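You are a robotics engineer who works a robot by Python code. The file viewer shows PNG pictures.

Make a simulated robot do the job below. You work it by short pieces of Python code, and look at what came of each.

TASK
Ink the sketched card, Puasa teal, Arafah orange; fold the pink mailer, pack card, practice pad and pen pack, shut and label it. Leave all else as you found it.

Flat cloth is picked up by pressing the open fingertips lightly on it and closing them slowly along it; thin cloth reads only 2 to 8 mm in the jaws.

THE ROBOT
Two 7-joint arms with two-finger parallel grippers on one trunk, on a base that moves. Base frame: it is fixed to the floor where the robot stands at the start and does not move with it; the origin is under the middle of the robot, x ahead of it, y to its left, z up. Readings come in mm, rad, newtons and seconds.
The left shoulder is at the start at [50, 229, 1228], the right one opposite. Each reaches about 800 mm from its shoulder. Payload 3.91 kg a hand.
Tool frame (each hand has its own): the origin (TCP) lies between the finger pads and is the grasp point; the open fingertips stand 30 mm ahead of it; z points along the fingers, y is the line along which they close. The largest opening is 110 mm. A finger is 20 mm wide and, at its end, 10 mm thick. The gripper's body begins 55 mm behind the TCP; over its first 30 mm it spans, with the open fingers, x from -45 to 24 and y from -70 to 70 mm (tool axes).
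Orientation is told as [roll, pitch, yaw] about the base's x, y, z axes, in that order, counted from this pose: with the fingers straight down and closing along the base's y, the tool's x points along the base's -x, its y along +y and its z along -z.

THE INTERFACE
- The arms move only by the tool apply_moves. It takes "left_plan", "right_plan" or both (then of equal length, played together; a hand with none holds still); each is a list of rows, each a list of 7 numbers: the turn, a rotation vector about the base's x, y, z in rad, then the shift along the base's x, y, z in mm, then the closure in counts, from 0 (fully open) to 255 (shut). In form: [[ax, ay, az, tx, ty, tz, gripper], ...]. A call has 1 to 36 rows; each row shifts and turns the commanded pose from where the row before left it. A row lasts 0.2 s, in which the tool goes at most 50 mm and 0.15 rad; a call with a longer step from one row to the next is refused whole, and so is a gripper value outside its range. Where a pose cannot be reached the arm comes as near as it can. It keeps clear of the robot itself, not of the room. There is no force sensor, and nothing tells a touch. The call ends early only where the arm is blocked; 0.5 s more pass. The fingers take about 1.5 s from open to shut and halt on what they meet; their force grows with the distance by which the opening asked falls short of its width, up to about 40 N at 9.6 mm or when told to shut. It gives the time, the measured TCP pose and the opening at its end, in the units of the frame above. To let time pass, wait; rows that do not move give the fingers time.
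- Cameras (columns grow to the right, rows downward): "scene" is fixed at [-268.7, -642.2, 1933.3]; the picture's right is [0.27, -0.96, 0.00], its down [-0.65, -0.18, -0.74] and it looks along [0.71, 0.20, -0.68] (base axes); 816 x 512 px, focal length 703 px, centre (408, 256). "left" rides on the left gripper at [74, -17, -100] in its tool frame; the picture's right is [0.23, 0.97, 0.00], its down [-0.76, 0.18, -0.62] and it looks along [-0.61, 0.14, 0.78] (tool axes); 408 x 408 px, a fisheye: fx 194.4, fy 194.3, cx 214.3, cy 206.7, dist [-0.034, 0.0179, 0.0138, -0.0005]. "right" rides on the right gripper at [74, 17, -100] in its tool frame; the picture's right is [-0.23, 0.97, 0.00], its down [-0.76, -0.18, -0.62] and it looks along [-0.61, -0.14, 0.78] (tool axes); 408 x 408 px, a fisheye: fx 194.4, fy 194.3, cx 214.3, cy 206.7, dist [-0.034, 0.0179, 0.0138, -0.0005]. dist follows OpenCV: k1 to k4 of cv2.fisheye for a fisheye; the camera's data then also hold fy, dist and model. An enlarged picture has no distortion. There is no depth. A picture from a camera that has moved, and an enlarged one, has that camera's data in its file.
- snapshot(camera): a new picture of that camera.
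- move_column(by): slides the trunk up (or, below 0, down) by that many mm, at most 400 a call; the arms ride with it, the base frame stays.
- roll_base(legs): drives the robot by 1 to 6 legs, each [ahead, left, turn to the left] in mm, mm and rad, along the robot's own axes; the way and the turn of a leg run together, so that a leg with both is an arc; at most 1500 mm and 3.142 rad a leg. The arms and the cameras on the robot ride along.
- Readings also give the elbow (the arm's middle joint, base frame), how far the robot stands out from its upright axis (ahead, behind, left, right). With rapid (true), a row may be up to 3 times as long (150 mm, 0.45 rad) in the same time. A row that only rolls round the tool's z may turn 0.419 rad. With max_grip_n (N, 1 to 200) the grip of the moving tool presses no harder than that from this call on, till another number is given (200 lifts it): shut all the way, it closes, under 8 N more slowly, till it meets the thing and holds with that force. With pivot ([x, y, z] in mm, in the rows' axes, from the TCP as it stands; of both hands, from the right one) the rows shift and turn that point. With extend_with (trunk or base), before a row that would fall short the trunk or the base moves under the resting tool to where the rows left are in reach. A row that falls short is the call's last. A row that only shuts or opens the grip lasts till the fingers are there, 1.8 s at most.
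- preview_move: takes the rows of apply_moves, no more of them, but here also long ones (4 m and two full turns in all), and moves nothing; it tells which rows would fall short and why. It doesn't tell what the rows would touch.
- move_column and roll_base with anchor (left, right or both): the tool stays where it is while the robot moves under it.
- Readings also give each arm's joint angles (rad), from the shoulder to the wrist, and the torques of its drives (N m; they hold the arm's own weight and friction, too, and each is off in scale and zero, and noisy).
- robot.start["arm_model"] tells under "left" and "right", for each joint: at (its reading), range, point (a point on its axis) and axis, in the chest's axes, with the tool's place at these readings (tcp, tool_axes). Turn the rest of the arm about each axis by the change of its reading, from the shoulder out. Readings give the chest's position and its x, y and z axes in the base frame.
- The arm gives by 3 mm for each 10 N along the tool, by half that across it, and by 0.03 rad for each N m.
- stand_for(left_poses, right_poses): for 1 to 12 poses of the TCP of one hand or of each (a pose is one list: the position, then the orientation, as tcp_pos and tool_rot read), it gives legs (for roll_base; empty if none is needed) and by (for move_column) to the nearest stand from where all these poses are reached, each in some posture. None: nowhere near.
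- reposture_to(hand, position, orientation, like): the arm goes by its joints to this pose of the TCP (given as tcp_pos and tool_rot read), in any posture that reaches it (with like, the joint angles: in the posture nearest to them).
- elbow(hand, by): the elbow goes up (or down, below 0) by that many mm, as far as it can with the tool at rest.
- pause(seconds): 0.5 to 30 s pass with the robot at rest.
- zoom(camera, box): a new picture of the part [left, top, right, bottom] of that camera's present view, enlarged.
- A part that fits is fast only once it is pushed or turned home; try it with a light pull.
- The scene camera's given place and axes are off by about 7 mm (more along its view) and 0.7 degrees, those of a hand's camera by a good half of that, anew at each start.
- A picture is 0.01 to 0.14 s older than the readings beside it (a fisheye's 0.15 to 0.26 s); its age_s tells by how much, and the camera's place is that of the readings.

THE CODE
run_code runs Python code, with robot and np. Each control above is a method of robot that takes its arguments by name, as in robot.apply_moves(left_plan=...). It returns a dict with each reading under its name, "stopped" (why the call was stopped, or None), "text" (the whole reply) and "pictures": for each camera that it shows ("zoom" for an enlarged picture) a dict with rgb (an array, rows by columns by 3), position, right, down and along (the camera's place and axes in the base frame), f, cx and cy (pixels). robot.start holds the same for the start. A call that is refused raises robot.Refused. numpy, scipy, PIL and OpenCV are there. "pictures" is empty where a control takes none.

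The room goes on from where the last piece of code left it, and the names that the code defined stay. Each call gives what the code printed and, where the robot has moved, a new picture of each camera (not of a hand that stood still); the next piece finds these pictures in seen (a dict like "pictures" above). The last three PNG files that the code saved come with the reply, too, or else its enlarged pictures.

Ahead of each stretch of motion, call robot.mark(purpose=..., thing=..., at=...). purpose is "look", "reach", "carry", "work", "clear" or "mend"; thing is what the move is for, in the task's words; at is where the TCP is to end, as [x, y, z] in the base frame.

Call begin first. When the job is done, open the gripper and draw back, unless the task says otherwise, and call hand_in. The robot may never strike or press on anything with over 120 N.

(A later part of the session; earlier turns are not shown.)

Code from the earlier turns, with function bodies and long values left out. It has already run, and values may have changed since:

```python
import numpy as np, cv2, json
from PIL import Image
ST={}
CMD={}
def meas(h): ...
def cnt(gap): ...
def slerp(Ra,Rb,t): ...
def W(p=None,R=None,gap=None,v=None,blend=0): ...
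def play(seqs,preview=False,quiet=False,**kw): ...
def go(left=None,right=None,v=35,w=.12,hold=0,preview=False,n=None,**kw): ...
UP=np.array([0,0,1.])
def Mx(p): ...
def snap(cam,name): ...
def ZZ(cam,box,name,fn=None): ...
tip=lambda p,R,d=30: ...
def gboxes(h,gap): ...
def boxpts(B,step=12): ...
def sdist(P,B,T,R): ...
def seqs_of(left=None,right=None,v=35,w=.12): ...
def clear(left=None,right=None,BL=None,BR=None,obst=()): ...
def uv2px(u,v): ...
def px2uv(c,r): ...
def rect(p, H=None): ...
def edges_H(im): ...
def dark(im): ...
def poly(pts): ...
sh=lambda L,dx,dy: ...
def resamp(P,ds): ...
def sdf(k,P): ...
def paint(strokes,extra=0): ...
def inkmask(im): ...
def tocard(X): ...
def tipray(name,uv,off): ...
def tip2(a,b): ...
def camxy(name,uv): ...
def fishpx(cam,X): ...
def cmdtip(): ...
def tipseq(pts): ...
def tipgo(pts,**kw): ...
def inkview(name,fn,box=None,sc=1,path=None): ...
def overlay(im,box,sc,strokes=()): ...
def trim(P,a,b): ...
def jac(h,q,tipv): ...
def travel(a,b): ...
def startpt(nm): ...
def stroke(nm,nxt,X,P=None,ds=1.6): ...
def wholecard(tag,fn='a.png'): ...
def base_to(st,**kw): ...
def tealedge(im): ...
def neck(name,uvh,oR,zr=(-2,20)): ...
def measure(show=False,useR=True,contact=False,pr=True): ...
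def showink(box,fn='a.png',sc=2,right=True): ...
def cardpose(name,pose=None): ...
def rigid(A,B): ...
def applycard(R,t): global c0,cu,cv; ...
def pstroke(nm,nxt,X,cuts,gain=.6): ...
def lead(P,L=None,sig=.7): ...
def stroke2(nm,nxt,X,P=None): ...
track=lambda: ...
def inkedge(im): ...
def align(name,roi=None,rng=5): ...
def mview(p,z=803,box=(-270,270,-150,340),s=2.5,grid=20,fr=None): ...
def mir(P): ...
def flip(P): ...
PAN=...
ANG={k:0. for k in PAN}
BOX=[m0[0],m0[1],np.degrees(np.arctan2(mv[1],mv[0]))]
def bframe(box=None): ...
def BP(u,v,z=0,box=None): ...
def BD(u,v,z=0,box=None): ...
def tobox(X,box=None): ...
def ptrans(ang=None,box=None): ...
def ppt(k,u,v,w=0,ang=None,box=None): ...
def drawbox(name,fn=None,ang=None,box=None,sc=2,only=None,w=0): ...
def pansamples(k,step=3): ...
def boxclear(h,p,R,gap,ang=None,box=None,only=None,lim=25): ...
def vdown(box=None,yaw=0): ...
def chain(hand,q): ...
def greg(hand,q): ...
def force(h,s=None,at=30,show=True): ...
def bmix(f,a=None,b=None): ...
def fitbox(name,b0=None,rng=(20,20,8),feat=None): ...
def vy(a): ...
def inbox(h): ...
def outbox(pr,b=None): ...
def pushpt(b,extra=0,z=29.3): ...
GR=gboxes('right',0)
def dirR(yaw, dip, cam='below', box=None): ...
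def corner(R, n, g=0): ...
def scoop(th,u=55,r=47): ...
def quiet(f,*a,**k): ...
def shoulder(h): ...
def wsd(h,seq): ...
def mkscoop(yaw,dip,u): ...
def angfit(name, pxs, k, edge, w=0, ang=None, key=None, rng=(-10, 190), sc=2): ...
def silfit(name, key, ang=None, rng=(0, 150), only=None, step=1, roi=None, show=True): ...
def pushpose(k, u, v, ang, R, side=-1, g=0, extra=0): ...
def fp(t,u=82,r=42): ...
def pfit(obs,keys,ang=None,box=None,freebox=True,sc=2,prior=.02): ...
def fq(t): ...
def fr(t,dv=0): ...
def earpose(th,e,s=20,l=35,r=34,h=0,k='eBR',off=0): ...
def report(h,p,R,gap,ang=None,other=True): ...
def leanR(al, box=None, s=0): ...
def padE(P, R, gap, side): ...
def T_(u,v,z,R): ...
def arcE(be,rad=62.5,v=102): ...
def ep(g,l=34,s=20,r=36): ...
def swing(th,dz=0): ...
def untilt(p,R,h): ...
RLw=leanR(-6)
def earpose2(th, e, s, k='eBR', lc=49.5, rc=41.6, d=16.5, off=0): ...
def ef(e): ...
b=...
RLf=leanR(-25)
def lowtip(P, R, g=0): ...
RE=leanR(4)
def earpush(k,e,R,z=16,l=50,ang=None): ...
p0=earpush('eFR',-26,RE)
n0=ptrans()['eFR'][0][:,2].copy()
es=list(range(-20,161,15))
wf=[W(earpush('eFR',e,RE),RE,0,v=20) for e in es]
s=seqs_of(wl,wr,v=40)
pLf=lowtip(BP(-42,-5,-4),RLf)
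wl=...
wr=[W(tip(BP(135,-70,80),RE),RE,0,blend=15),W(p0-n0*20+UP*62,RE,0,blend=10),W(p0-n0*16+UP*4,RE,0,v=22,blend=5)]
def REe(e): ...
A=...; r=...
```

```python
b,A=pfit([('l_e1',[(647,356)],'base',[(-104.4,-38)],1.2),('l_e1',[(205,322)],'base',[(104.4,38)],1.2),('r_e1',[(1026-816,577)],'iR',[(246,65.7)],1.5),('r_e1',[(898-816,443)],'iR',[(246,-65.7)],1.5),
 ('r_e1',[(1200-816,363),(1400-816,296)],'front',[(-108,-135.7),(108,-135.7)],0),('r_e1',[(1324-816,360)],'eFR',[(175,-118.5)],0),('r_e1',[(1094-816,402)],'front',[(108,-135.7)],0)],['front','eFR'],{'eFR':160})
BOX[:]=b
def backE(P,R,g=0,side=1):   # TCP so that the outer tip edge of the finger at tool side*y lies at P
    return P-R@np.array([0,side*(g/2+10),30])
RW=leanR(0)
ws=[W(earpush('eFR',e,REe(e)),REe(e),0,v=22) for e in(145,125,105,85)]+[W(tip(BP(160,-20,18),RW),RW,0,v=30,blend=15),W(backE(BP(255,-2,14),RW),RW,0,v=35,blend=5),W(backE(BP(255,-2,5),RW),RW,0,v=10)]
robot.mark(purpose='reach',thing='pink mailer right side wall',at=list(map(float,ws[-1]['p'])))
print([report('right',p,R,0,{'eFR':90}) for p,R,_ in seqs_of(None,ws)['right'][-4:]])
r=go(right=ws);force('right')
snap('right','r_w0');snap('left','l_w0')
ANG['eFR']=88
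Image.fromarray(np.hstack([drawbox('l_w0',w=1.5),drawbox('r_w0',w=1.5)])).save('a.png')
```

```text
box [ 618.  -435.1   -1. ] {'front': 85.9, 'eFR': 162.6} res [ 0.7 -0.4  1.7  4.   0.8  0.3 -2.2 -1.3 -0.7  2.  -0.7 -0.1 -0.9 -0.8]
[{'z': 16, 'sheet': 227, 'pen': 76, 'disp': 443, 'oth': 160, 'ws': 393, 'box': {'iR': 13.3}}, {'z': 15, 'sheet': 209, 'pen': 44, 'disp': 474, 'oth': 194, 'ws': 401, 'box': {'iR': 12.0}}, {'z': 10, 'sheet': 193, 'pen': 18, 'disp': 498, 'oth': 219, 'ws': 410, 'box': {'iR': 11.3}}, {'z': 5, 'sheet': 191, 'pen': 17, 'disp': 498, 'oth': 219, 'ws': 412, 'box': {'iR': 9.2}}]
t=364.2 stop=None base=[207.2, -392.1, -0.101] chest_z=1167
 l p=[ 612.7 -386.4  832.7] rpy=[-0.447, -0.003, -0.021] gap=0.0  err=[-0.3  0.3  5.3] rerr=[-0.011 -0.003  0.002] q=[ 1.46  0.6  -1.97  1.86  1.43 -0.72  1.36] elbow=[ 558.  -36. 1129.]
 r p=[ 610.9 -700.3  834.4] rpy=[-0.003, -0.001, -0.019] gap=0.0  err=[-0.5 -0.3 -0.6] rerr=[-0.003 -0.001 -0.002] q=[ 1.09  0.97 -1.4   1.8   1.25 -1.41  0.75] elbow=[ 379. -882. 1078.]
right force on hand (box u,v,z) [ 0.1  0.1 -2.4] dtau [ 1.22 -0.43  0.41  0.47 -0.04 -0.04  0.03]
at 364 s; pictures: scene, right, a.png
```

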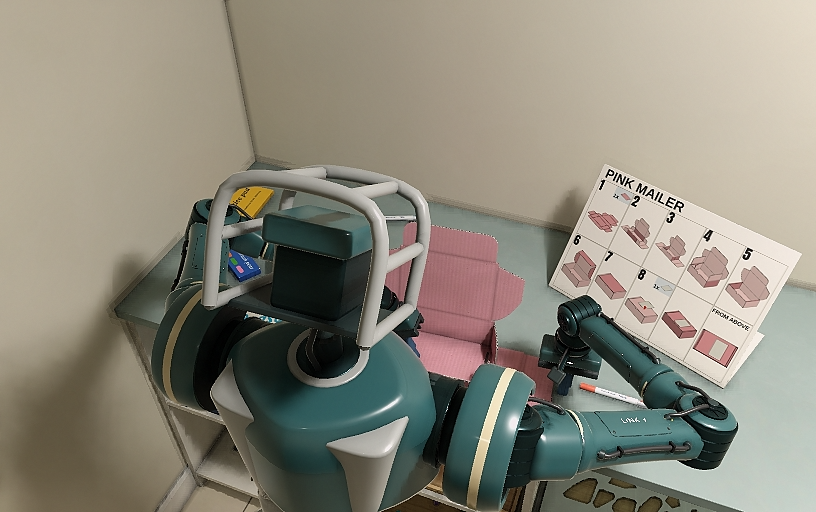

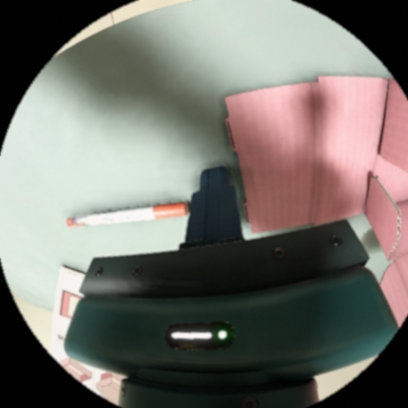

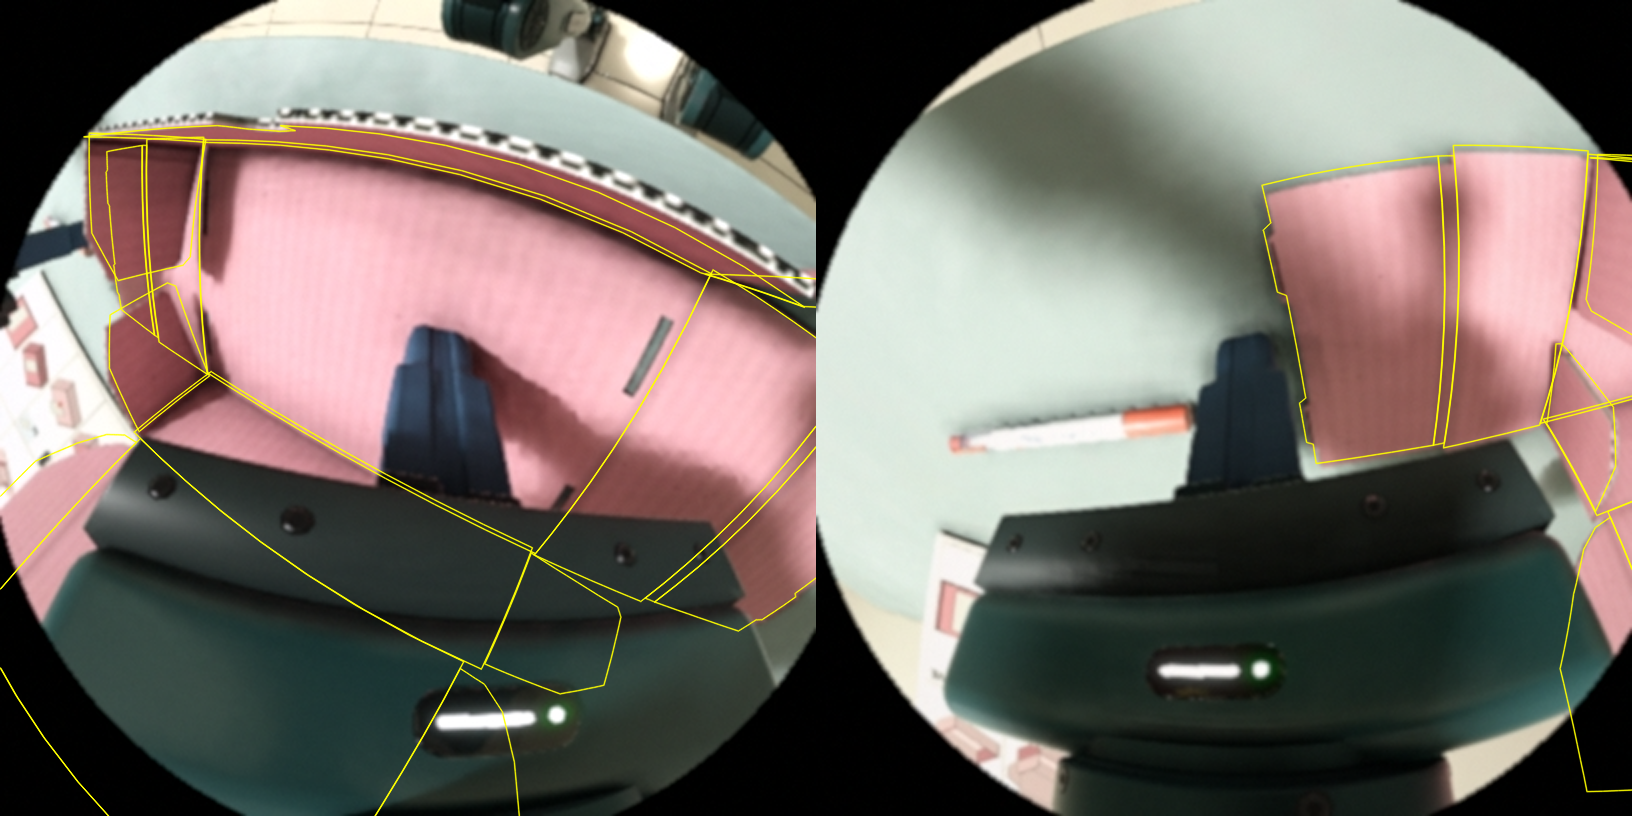

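```python
b,A=pfit([('l_w0',[(647,356)],'base',[(-104.4,-38)],1.2),('l_w0',[(205,322)],'base',[(104.4,38)],1.2),('r_w0',[(1316-816,464)],'iR',[(246,65.7)],1.5),('r_w0',[(1266-816,194)],'iR',[(246,-65.7)],1.5),('r_w0',[(1454-816,153)],'oR',[(176.5,-72.8)],1.5),('r_w0',[(1443-816,448)],'oR',[(176.5,72.8)],1.5),
 ('l_w0',[(400,122),(600,174)],'front',[(-108,-135.7),(108,-135.7)],0),('l_w0',[(116,278)],'eFR',[(175,-118.5)],1.5),('r_w0',[(1582-816,306)],'eFR',[(175,-79)],-1.5),('r_w0',[(1558-816,348)],'eBR',[(175,79)],0)],['front','eFR','eBR'])
BOX[:]=b;ANG.update(A)
ZZ('right',[185,110,285,210],'z1');drawbox('z1','b.png',w=1.5,only=['iR','sR','oR'])
p,R=meas('right');print(tobox(p+R@[0,10,30]))
print(PAN['iR'][3])
```

```text
box [ 617.9 -435.    -0.6] {'front': 83.8, 'eFR': 84.8, 'eBR': 72.5} res [ 1.1 -1.4  2.2  4.6  0.8  0.7 -2.  -2.2 -0.7 -2.4  0.6  0.6  0.5  0.1 -0.9  0.7  0.1  3.5 -0.2 -0.5]
[255.4195  -3.9813   4.3702]
[(183, -69), (246, -65.7), (246, -52), (249, -50), (249, -26), (246, -24), (246, 24), (249, 26), (249, 50), (246, 52), (246, 65.7), (183, 69)]
at 364 s; pictures: b.png
```

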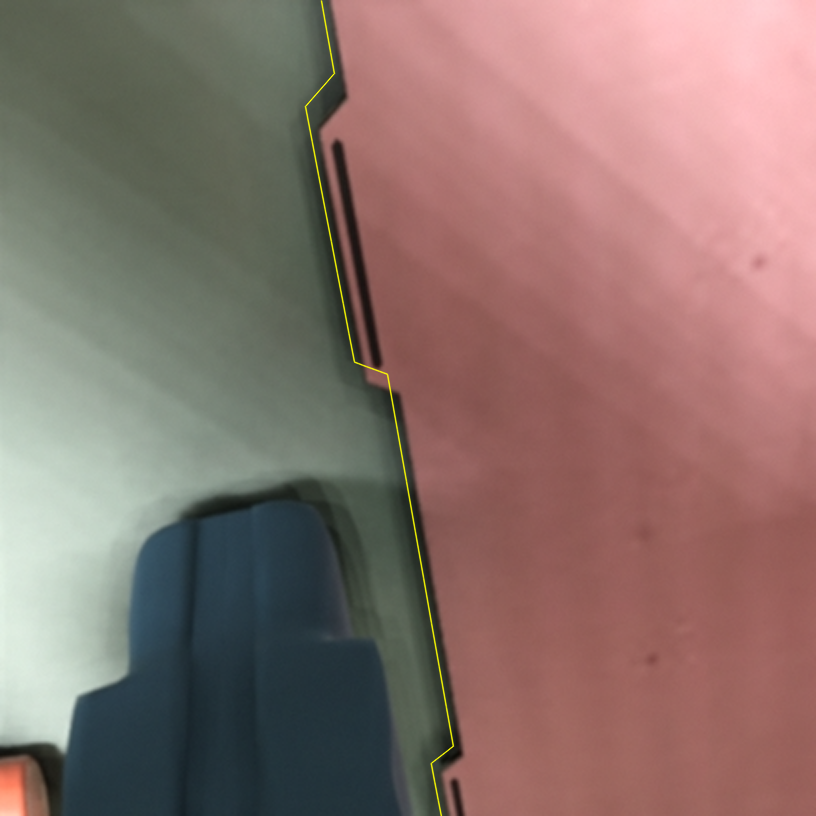

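```python
BOX[:]=[618.8,-434.0,-0.6]
def arcW(ph,d=4.5,su=1,v=0):
    t=np.radians(ph);return BP(su*(176.5+6.5*np.cos(t/2)+(63-d)*np.cos(t)),v,.5+6.5*np.sin(t/2)+(63-d)*np.sin(t))
def rep(h,loc):
    p,R=meas(h);E=tobox(p+R@np.array(loc,float));print('edge pt',np.round(E,1));return E
robot.mark(purpose='work',thing='pink mailer right side wall',at=list(map(float,backE(arcW(45),RW))))
r=go(left=W(CMD['left'][0]-UP*4.5,None,v=2),right=[W(backE(BP(251,0,-1.6),RW),RW,v=5,blend=1),W(backE(BP(241.5,0,-1.6),RW),RW,v=4)],quiet=True)
force('right');force('left');rep('right',[0,10,30])
ZZ('right',[185,110,285,210],'z1','b.png')
r=go(right=[W(backE(arcW(ph),RW),RW,v=7) for ph in range(5,41,5)])
force('right');rep('right',[0,10,30])
snap('right','r_w1');snap('left','l_w1')
ZZ('right',[185,110,285,210],'z2','c.png')
A={'sR':20,'iR':20}
Image.fromarray(np.hstack([drawbox('l_w1',ang=A,w=1.5),drawbox('r_w1',ang=A,w=1.5)])).save('a.png')
```

```text
right force on hand (box u,v,z) [ 7.9 -1.2  1.9] dtau [ 0.53 -3.2  -0.27  1.71  1.24  1.55  0.09]
left force on hand (box u,v,z) [-6.  -2.9 19.1] dtau [-5.2  -1.31 -4.82 -2.47 -0.26 -0.42 -0.01]
edge pt [244.8  -0.8   0.1]
t=367.8 stop=None base=[207.2, -392.1, -0.101] chest_z=1169
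 l p=[ 612.3 -385.9  832. ] rpy=[-0.441, -0.003, -0.019] gap=0.0  err=[-0.7  0.8  9.1] rerr=[-0.005 -0.003  0.004] q=[ 1.45  0.59 -1.97  1.85  1.42 -0.72  1.36] elbow=[ 558.  -36. 1128.]
 r p=[ 614.3 -674.7  871.1] rpy=[-0.013, 0.0, -0.02] gap=0.0  err=[-1.9 -3.3  0.8] rerr=[-0.013  0.    -0.003] q=[ 1.16  0.92 -1.39  1.84  1.28 -1.5   0.83] elbow=[ 396. -875. 1091.]
right force on hand (box u,v,z) [ 7.9  0.1 -0.6] dtau [ 0.64 -3.04  0.57  1.22  1.51  1.37  0.04]
edge pt [231.1  -1.9  41. ]
at 368 s; pictures: scene, right, b.png, c.png, a.png
```

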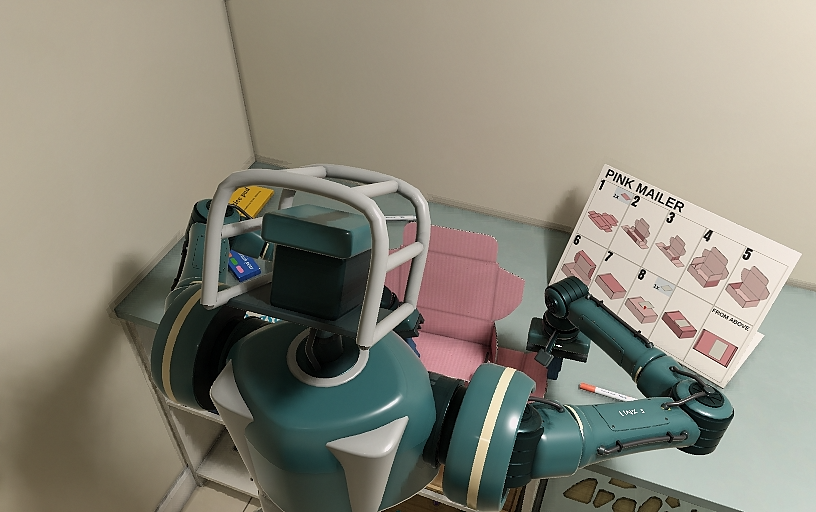

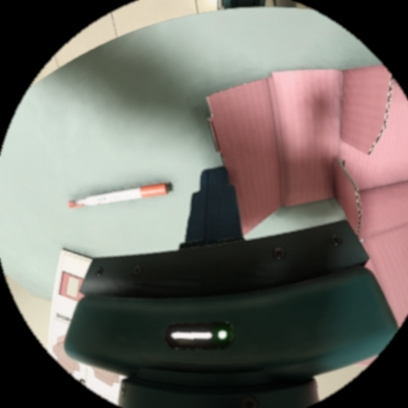

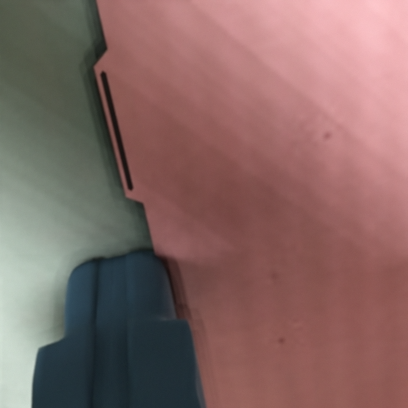

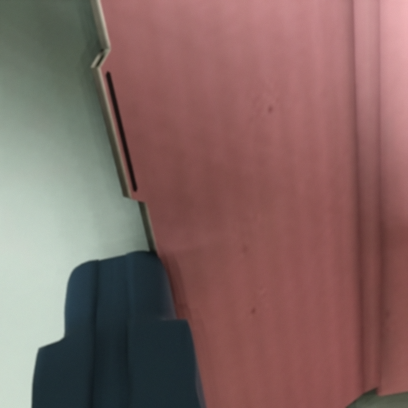

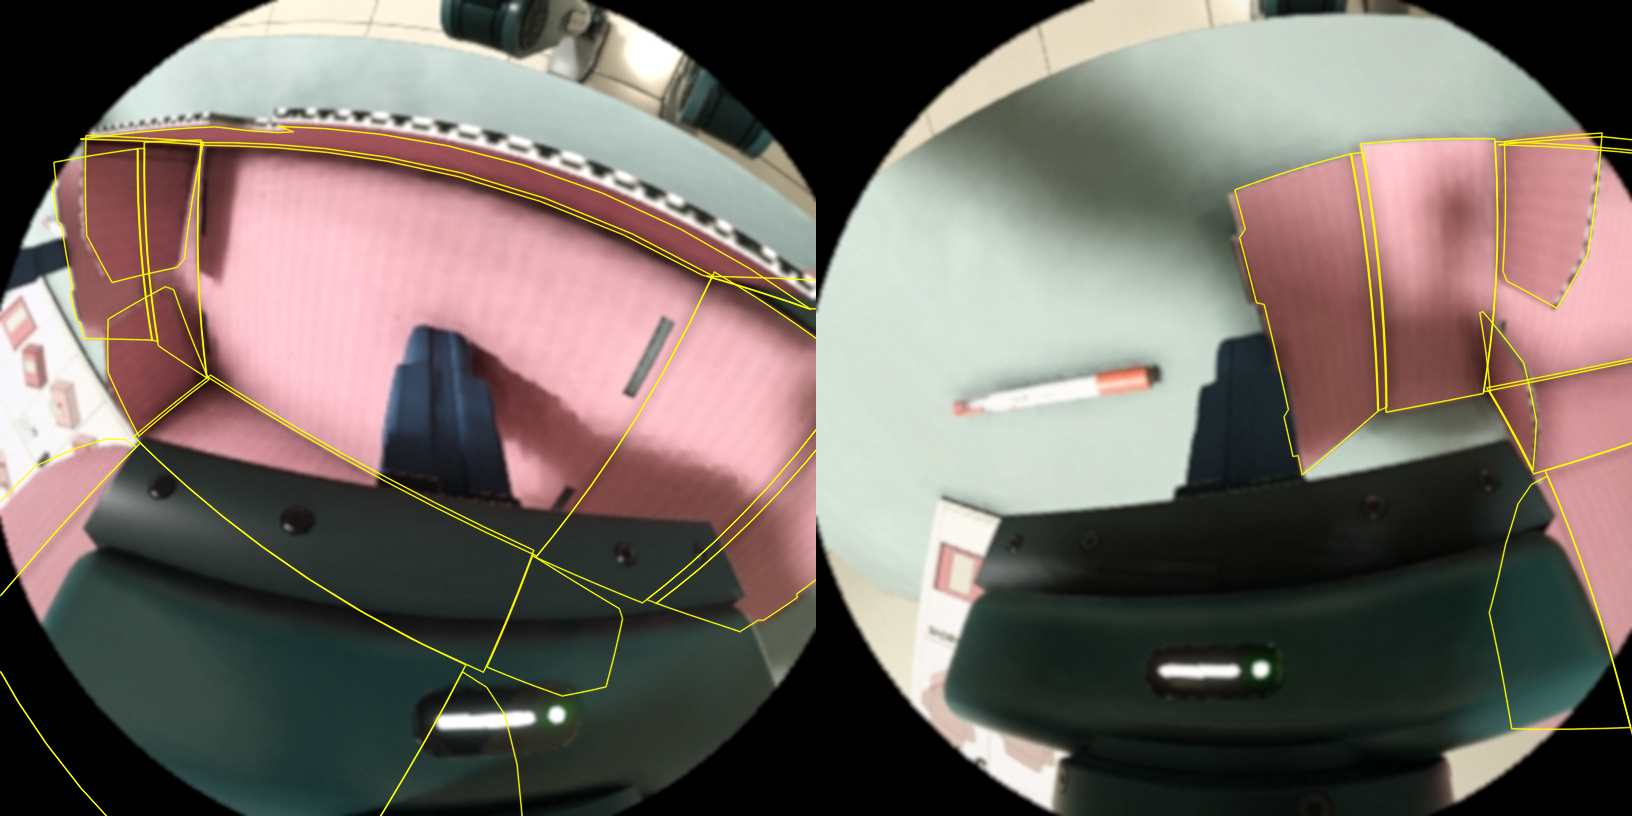

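```python
ws=[]
for f in np.linspace(0,1,7)[1:]:
    R=leanR(f*42);ws.append(W(backE(arcW(40+14*f,4.5+5*f*f),R),R))
r=go(right=ws,v=20,w=.1)
force('right');rep('right',[0,10,30])
snap('right','r_w2');snap('left','l_w2')
ZZ('right',[185,110,305,230],'z2','c.png')
A={'oR':20,'sR':9,'iR':9}
Image.fromarray(np.hstack([drawbox('l_w2',ang=A,w=1.5),drawbox('r_w2',ang=A,w=1.5)])).save('a.png')
```

```text
t=370.7 stop=None base=[207.2, -392.1, -0.101] chest_z=1169
 l p=[ 612.4 -386.   832. ] rpy=[-0.445, -0.004, -0.018] gap=0.0  err=[-0.6  0.7  9.1] rerr=[-0.009 -0.004  0.005] q=[ 1.45  0.59 -1.97  1.85  1.42 -0.72  1.36] elbow=[ 558.  -36. 1128.]
 r p=[ 615.8 -676.6  862.2] rpy=[0.731, -0.005, -0.009] gap=0.0  err=[-0.5 -1.4 -0.1] rerr=[-0.002 -0.005  0.001] q=[ 0.86  1.07 -1.14  1.6   1.98 -1.16  0.17] elbow=[ 335. -898. 1068.]
right force on hand (box u,v,z) [ 1.  -0.5 -1.6] dtau [ 0.89 -0.71  0.73  0.48  0.32  0.16 -0.04]
edge pt [215.1  -0.4  46.5]
at 371 s; pictures: scene, right, c.png, a.png
```

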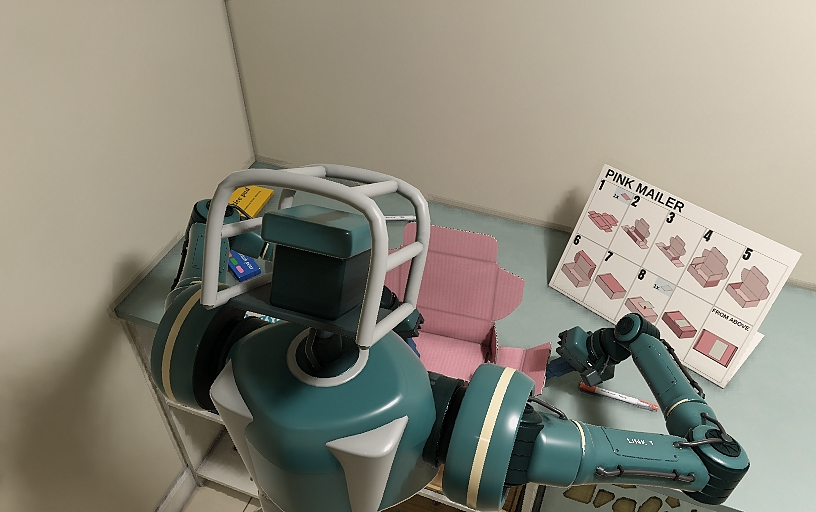

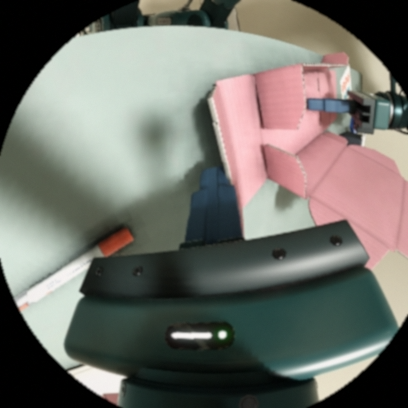

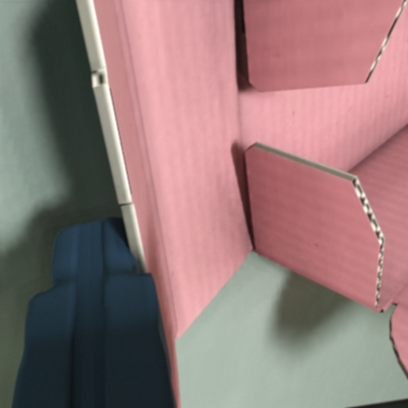

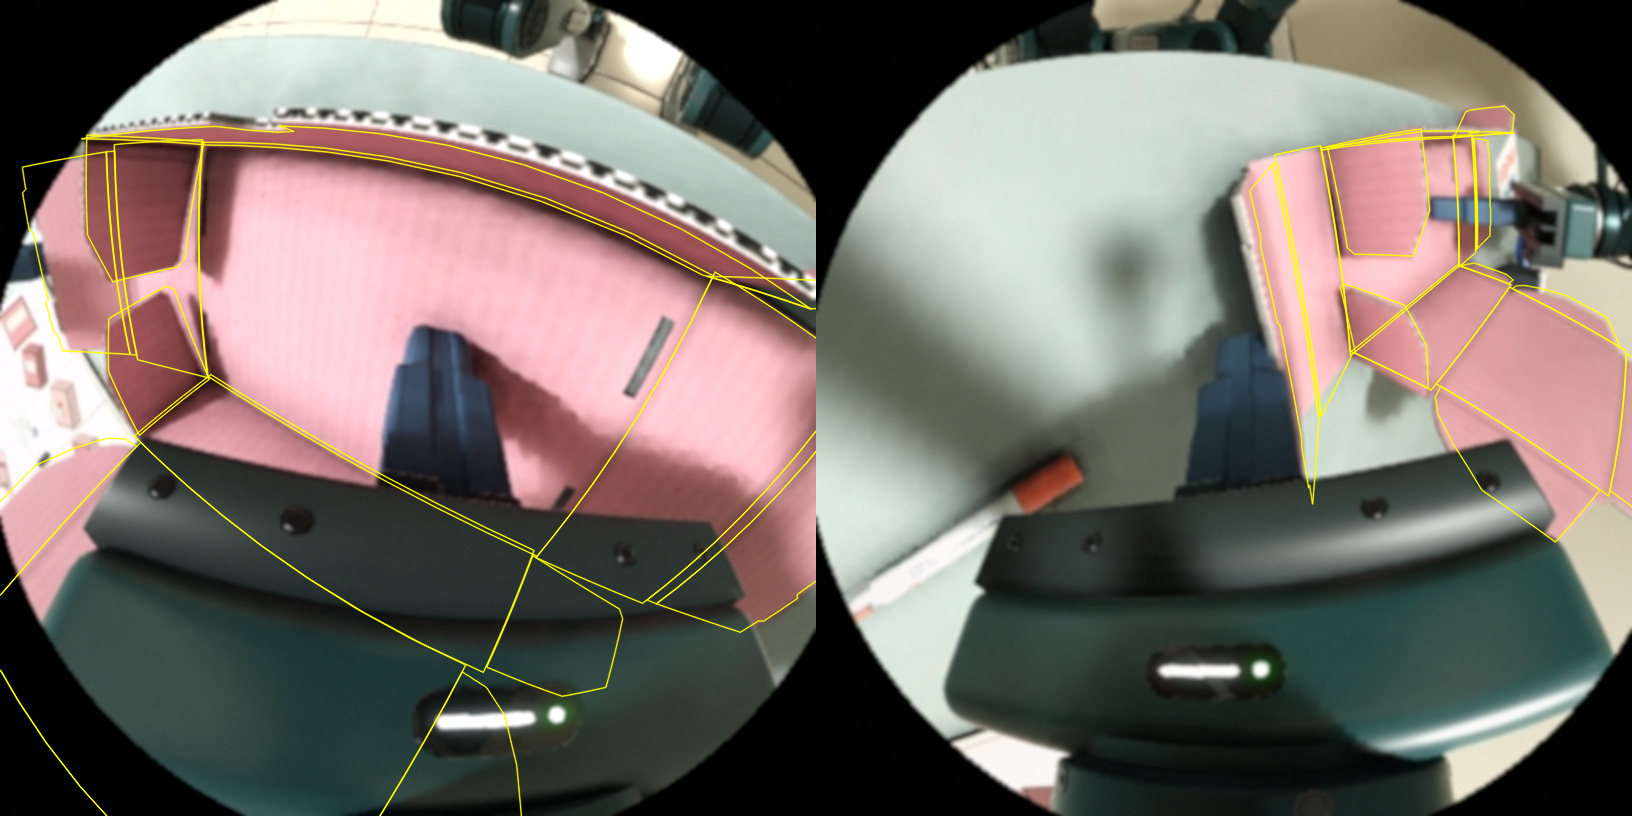

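```python
def wing(a,ph,side='R',sp=.5): return {'o'+side:a,'s'+side:ph*sp,'i'+side:ph*(1-sp)}
def curl(a,ph,d,al,g,su=1,v=0):
    # leading fingertip touches the inner wall's outer face d mm from its top crease
    S='R' if su>0 else 'L';R=leanR(su*al);Rk,t=ptrans(wing(a,ph,S))['i'+S];n=Rk[:,2];P=Rk@np.array([su*(183+d),v,-1.5])+t
    Cs=[R@np.array([0,su*y,30]) for y in(g/2,g/2+10)];c=max(Cs,key=lambda c:c@n);return P-c,R,g
st1=[(10,38,47,45,0),(18,34,46,46,0),(28,33,46,46,4),(39,37,46,45,11),(50,43,46,44,19),(60,50,46,43,27),(69,58,46,42,35),(77,67,45,39,42),(83,76,43,35,48),(87,85,42,29,53)]
for x in st1:
    p,R,g=curl(*x);print(x,np.round(tobox(p)),boxclear('right',p,R,g,wing(*x[:2]),lim=20),np.round(tobox(p+R@[0,-g/2,30]),1),report('right',p,R,g)['oth'])
def dup(seq,n=2):
    # n rows per key pose
    out=[];prev=tuple(CMD[seq[0]]) ;h=seq[0]
    for p,R,c in seq[1]:
        for i in range(1,n+1): f=i/n;out.append((prev[0]+(p-prev[0])*f,slerp(prev[1],R,f),prev[2]+(c-prev[2])*f))
        prev=(p,R,c)
    return out
S1=[(p,R,cnt(g)) for p,R,g in[curl(*x) for x in st1]]
r=play({'right':S1},preview=True)
print([round(np.linalg.norm(a[0]-b[0])) for a,b in zip([CMD['right']]+S1,S1)])
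```

```text
(10, 38, 47, 45, 0) [242.   0.  64.] {'iR': 0.1} [220.8   0.   42.9] 237
(18, 34, 46, 46, 0) [237.  -0.  75.] {'iR': 0.5} [215.1  -0.   53.7] 229
(28, 33, 46, 46, 4) [227.   0.  89.] {'iR': 1.0} [206.8   0.   66.3] 215
(39, 37, 46, 45, 11) [210.   0. 103.] {'iR': 0.9} [192.8   0.   77.7] 194
(50, 43, 46, 44, 19) [189.  -0. 112.] {'iR': 0.7} [175.   -0.   83.9] 170
(60, 50, 46, 43, 27) [168.  -0. 115.] {'iR': 0.5} [157.   -0.   83.4] 145
(69, 58, 46, 42, 35) [147.   0. 111.] {'oR': 13.9, 'sR': 9.1, 'iR': 0.2} [140.4   0.   76.8] 122
(77, 67, 45, 39, 42) [123.  -0. 109.] {'eFR': 16.2, 'eBR': 11.0, 'oR': 1.8, 'sR': -2.1, 'iR': -2.4} [120.4  -0.   72.8] 96
(83, 76, 43, 35, 48) [113.  -0. 100.] {'eFR': 4.8, 'eBR': 4.4, 'oR': -2.6, 'sR': -0.6, 'iR': 0.5} [115.2  -0.   61.6] 84
(87, 85, 42, 29, 53) [106.   0.  93.] {'eFR': 0.3, 'eBR': 3.2, 'oR': 0.7, 'sR': 6.7, 'iR': 1.1} [115.1   0.   53.8] 79
10 rows; every row is in reach
[2, 12, 17, 22, 23, 22, 20, 25, 14, 9]
at 371 s; pictures: scene
```

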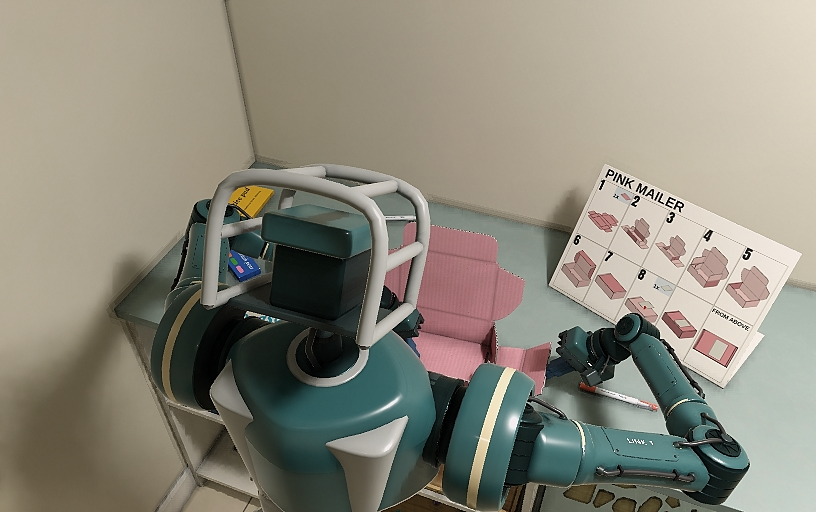

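```python
st1=[(10,38,47,45,0),(18,34,46,46,0),(28,33,46,46,8),(39,37,46,45,20),(50,43,46,44,32),(60,50,46,43,44),(69,58,46,42,56)]
for x in st1[-3:]:
    p,R,g=curl(*x);print(x,boxclear('right',p,R,g,wing(*x[:2]),lim=20),np.round(tobox(p+R@[0,-g/2,30]),1))
S1=dup(('right',[(p,R,cnt(g)) for p,R,g in[curl(*x) for x in st1]]),2)[1:]
robot.mark(purpose='work',thing='pink mailer right side wall',at=list(map(float,BP(107,0,55))))
r=play({'right':S1});force('right');force('left');rep('right',[0,38,30])
snap('right','r_w3');snap('left','l_w3')
A=wing(69,58)
Image.fromarray(np.hstack([drawbox('l_w3',ang=A,w=0),drawbox('r_w3',ang=A,w=0)])).save('a.png')
```

```text
(50, 43, 46, 44, 32) {'iR': 0.7} [184.4  -0.   74.8]
(60, 50, 46, 43, 44) {'iR': 0.5} [169.4  -0.   71.8]
(69, 58, 46, 42, 56) {'iR': 0.2} [156.   -0.   62.8]
t=373.7 stop=None base=[207.2, -392.1, -0.101] chest_z=1168
 l p=[ 612.4 -386.   832. ] rpy=[-0.445, -0.004, -0.018] gap=0.0  err=[-0.6  0.7  9.1] rerr=[-0.009 -0.004  0.005] q=[ 1.45  0.59 -1.97  1.85  1.42 -0.72  1.36] elbow=[ 558.  -36. 1128.]
 r p=[ 615.2 -589.9  904.5] rpy=[0.739, -0.001, -0.014] gap=55.8  err=[-2.  -0.6  0.7] rerr=[ 0.006 -0.001 -0.004] q=[ 0.97  0.98 -1.19  1.79  1.87 -1.09  0.49] elbow=[ 365. -884. 1069.]
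right force on hand (box u,v,z) [-0.1  0.5  0.7] dtau [ 0.04  0.2  -0.56  0.35 -0.12 -0.14 -0.07]
left force on hand (box u,v,z) [-4.9 -2.6 18.3] dtau [-5.1  -0.72 -4.96 -2.32 -0.28 -0.57 -0.04]
edge pt [107.6  -1.8 107.9]
at 374 s; pictures: scene, right, a.png
```

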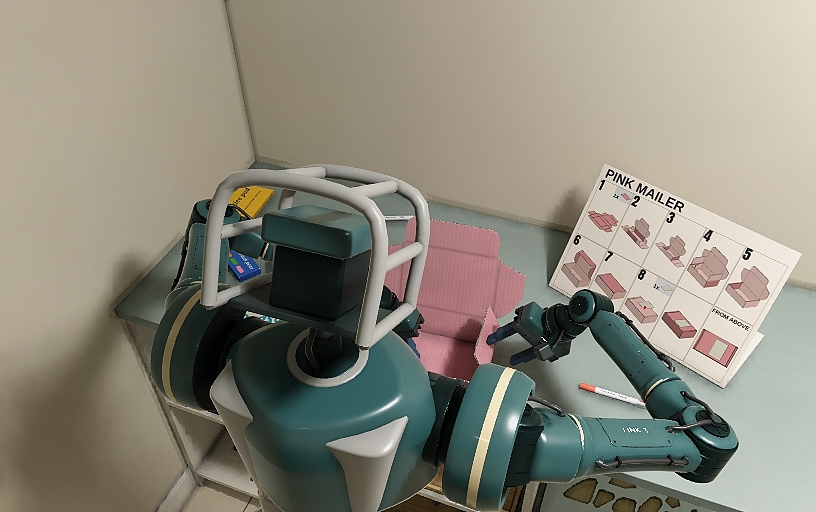

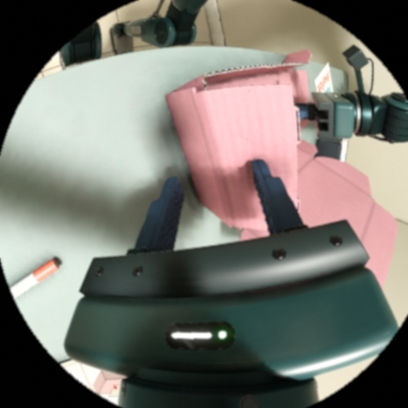

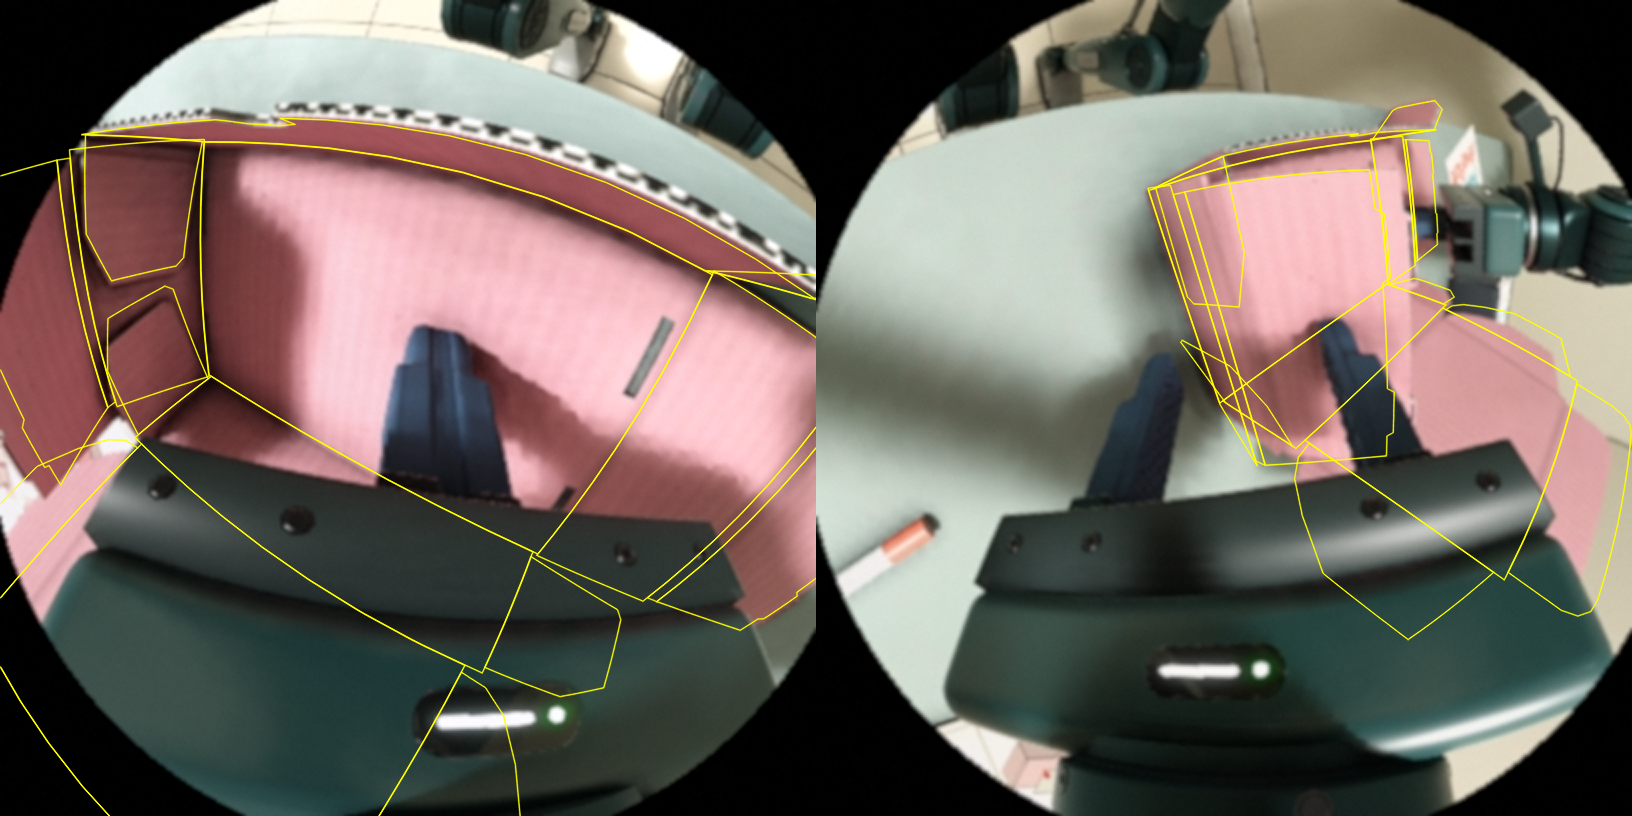

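```python
ZZ('left',[0,50,180,230],'z1','b.png');snap('scene','s_w3')
Image.fromarray(drawbox('s_w3',ang=wing(76,40),w=1.5,sc=4)[700:1750,1400:2500]).save('c.png')
b,A=pfit([('l_w3',[(647,356)],'base',[(-104.4,-38)],1.2),('l_w3',[(400,118),(600,170)],'front',[(-108,-135.7),(108,-135.7)],0),
 ('r_w3',[(1398-816,170)],'iR',[(246,-65.7)],-1.5),('r_w3',[(1412-816,320)],'iR',[(246,-24),(246,24)],-1.5),('r_w3',[(1146-816,191)],'oR',[(110.8,-72.8)],-1.5),('r_w3',[(1200-816,172)],'oR',[(176.5,-72.8)],-1.5),('r_w3',[(1222-816,404)],'oR',[(110.8,72.8)],-1.5),
 ('l_w3',[(162,301)],'eBR',[(175,79)],1.5),('l_w3',[(110,345)],'eBR',[(175,118.5)],1.5),('l_w3',[(108,277)],'eFR',[(175,-118.5)],1.5),('l_w3',[(176,262)],'eFR',[(173,-76)],1.5)],['front','eFR','eBR','back','oR','iR'],{**wing(76,40),'back':76})
Image.fromarray(np.hstack([drawbox('l_w3',ang={'sR':20,**A},box=b,w=1.5),drawbox('r_w3',ang={'sR':20,**A},box=b,w=-1.5)])).save('a.png')
```

```text
box [ 618.5 -434.5   -0.6] {'front': 82.6, 'eFR': 82.0, 'eBR': 86.7, 'back': 73.6, 'oR': 81.4, 'iR': 9.8} res [ 1.4  0.4  0.3 -0.3  0.7 -0.1 -0.8 -0.8 -1.   0.5  1.8 -2.2  1.   1.  -0.7 -1.2  0.5 -0.4  0.4  0.6 -0.8]
at 374 s; pictures: b.png, c.png, a.png
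```

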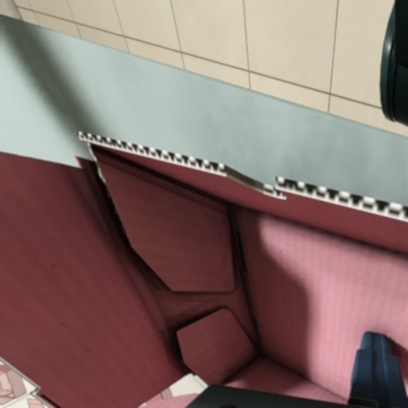

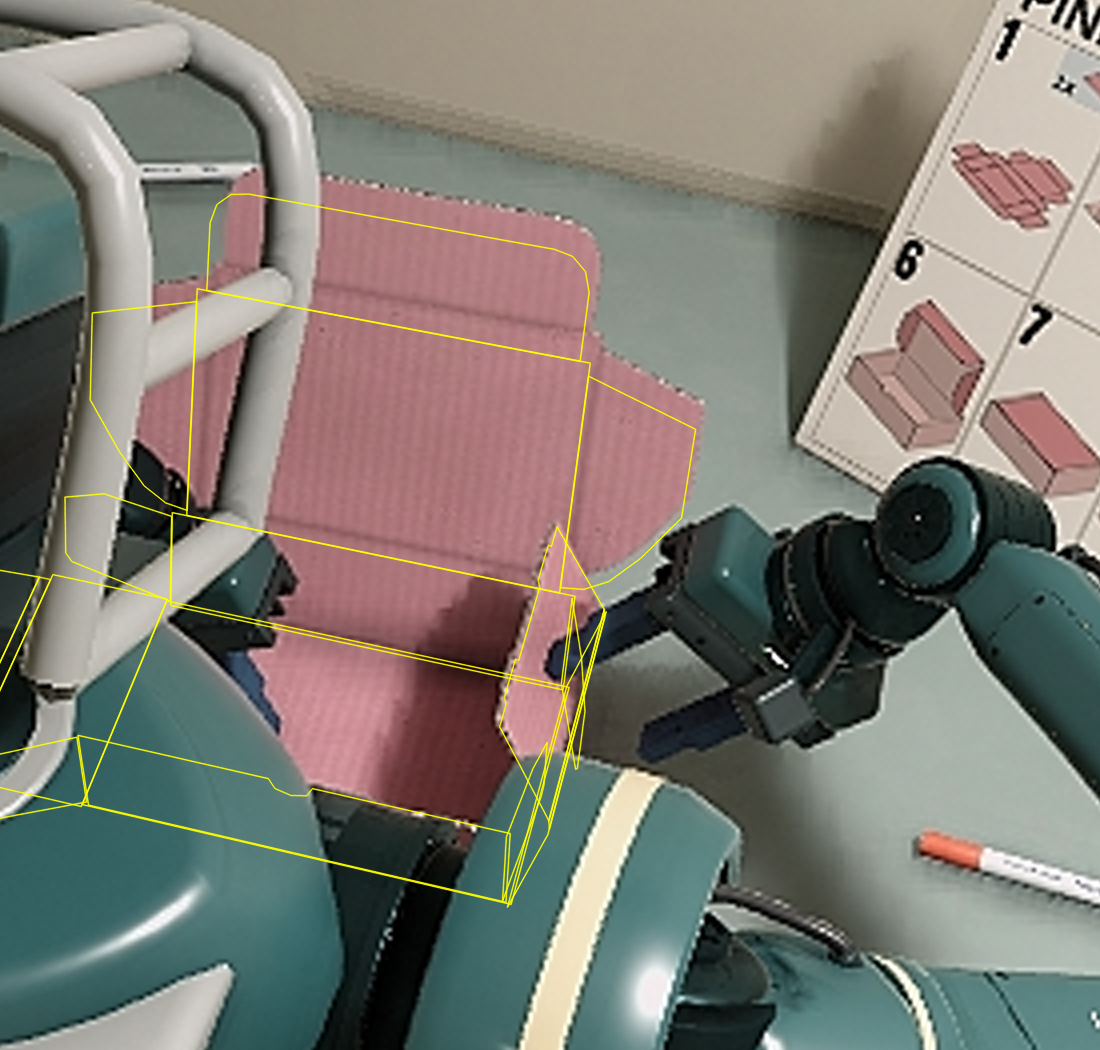

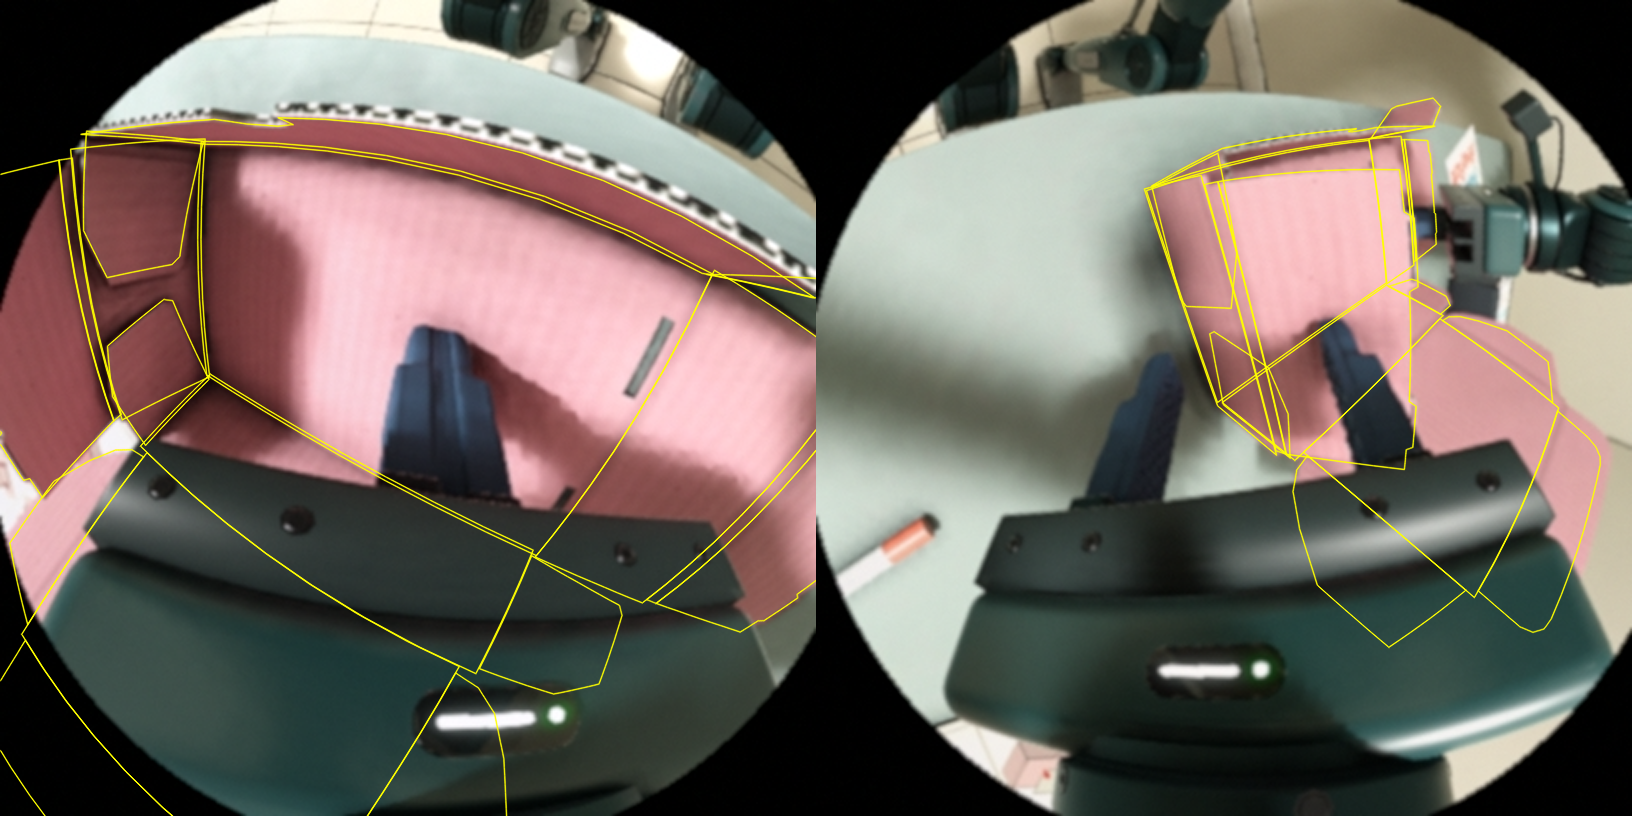

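```python
def straddle(a,ph,d,zr,m=0,su=1,v=0):
    S='R' if su>0 else 'L';T=ptrans(wing(a,ph,S))
    EL=T['i'+S][0]@np.array([su*(183+d),v,-1.5])+T['i'+S][1];ER=T['o'+S][0]@np.array([su*(110.8+zr),v,-1.5-m])+T['o'+S][1]
    e=tobox(EL)-tobox(ER);g=np.linalg.norm(e);al=np.degrees(np.arctan2(e[2],-su*e[0]));R=leanR(su*al)
    return (EL+ER)/2-30*R[:,2],R,g,al
K=[curl(84,42,40,42,60),curl(86,52,45,41,62)]
for p,R,g in K: print(np.round(tobox(p)),np.round(tobox(p+R@[0,-g/2,30]),1),np.round(tobox(p+R@[0,g/2,30]),1))
st2=[(87,66,39,52,7),(88.5,80,41,51,2),(89.5,94,42,48,0),(90,108,42,44,0),(90,122,42,39,0),(90,136,42,34,0),(90,150,42,29,0),(90,162,42,25,0),(90,172,42,24,0),(90,180,42,23.7,0)]
AB={'back':78,'eBR':90,'eFR':90}
for x in st2:
    p,R,g,al=straddle(*x);print(x,np.round(tobox(p)),round(g,1),round(al),np.round(tobox(p+R@[0,g/2,30]),1),boxclear('right',p,R,g,{**AB,**wing(*x[:2])},lim=20),report('right',p,R,g)['oth'])
```

```text
[143.   0. 102.] [145.7  -0.   59.5] [101.1   0.   99.7]
[131.  -0. 100.] [134.8  -0.   57.1] [88.1 -0.  97.7]
(87, 66, 39, 52, 7) [119.  -0.  95.] 59.5 41 [76.9 -0.  91.8] {'eFR': 12.5, 'eBR': 13.1, 'oR': 7.3, 'sR': 14.6, 'iR': 0.4} 85
(88.5, 80, 41, 51, 2) [108.  -0.  93.] 55.5 32 [68.6  0.  81.9] {'eFR': 6.2, 'eBR': 7.2, 'oR': 2.5, 'sR': 10.0, 'iR': 0.5} 79
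(89.5, 94, 42, 48, 0) [101.  -0.  88.] 52.5 24 [64.6 -0.  70.6] {'eFR': 3.3, 'eBR': 4.5, 'oR': 0.6, 'sR': 7.8, 'iR': 1.3} 75
(90, 108, 42, 44, 0) [97.  0. 81.] 49.2 16 [65.1  0.  59.5] {'eFR': 3.0, 'eBR': 3.7, 'oR': 0.3, 'sR': 7.1, 'iR': 1.2} 75
(90, 122, 42, 39, 0) [96. -0. 74.] 44.5 11 [68.7 -0.  49.4] {'eFR': 2.8, 'eBR': 3.1, 'oR': 0.3, 'sR': 6.3, 'iR': 1.1} 70
(90, 136, 42, 34, 0) [97. -0. 68.] 38.1 7 [74.5 -0.  40.5] {'eFR': 2.8, 'eBR': 2.8, 'oR': 0.3, 'sR': 5.2, 'iR': 0.9} 62
(90, 150, 42, 29, 0) [100.  -0.  62.] 30.2 5 [82.2 -0.  33.3] {'eFR': 2.9, 'eBR': 2.9, 'oR': 0.2, 'sR': 4.6, 'iR': 0.6} 60
(90, 162, 42, 25, 0) [104.  -0.  57.] 22.4 6 [90.  -0.  28.7] {'eFR': 2.8, 'eBR': 2.8, 'oR': 0.2, 'sR': 5.5, 'iR': 0.3} 64
(90, 172, 42, 24, 0) [106.  -0.  56.] 15.3 3 [97.  -0.  26.3] {'eFR': 2.9, 'eBR': 2.9, 'oR': 0.2, 'sR': 3.6, 'iR': 0.1} 63
(90, 180, 42, 23.7, 0) [108.  -0.  55.] 9.5 0 [102.8  -0.   25.2] {'eFR': 2.8, 'eBR': 2.8, 'oR': -0.0, 'sR': 1.5, 'iR': -0.0} 61
at 374 s; pictures: none, as the robot has not moved
```

```python
S2=[(p,R,cnt(g)) for p,R,g in K]+[(p,R,cnt(g)) for p,R,g,_ in[straddle(*x) for x in st2[:5]]]
S2=[S2[0],S2[1]]+dup(('right',S2),2)[4:]
r=play({'right':S2});force('right');force('left');rep('right',[0,ST['right_finger_gap']/2,30]);rep('right',[0,-ST['right_finger_gap']/2,30])
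snap('right','r_w4');snap('left','l_w4');snap('scene','s_w4')
A={**wing(90,122),'back':82,'eBR':90,'eFR':90}
Image.fromarray(np.hstack([drawbox('l_w4',ang=A,w=0),drawbox('r_w4',ang=A,w=-1.5)])).save('a.png')
ZZ('left',[0,50,180,230],'z1','b.png')
Image.fromarray(drawbox('s_w4',ang=A,w=1.5,sc=4)[700:1750,1400:2500]).save('c.png')
```

```text
t=376.5 stop=None base=[207.1, -392.1, -0.101] chest_z=1167
 l p=[ 612.3 -386.1  832.1] rpy=[-0.446, -0.01, -0.02] gap=0.0  err=[-0.7  0.6  9.2] rerr=[-0.01  -0.01   0.003] q=[ 1.45  0.59 -1.97  1.85  1.42 -0.72  1.36] elbow=[ 556.  -37. 1124.]
 r p=[ 617.4 -530.2  886.7] rpy=[0.226, -0.011, -0.009] gap=45.7  err=[-0.4  0.3 12.4] rerr=[ 0.025 -0.011  0.002] q=[ 1.22  0.68 -1.44  1.85  1.39 -1.35  1.05] elbow=[ 452. -822. 1079.]
right force on hand (box u,v,z) [ 3.9 -4.7 31.7] dtau [ -6.53  -1.04 -11.54  -1.64  -1.59  -0.16   0.  ]
left force on hand (box u,v,z) [-4.1 -0.5 16.4] dtau [-5.4  -1.01 -4.79 -1.42  0.04 -0.66  0.03]
edge pt [67.2 -0.2 62.6]
edge pt [111.8   0.   52.3]
at 377 s; pictures: scene, right, a.png, b.png, c.png
```

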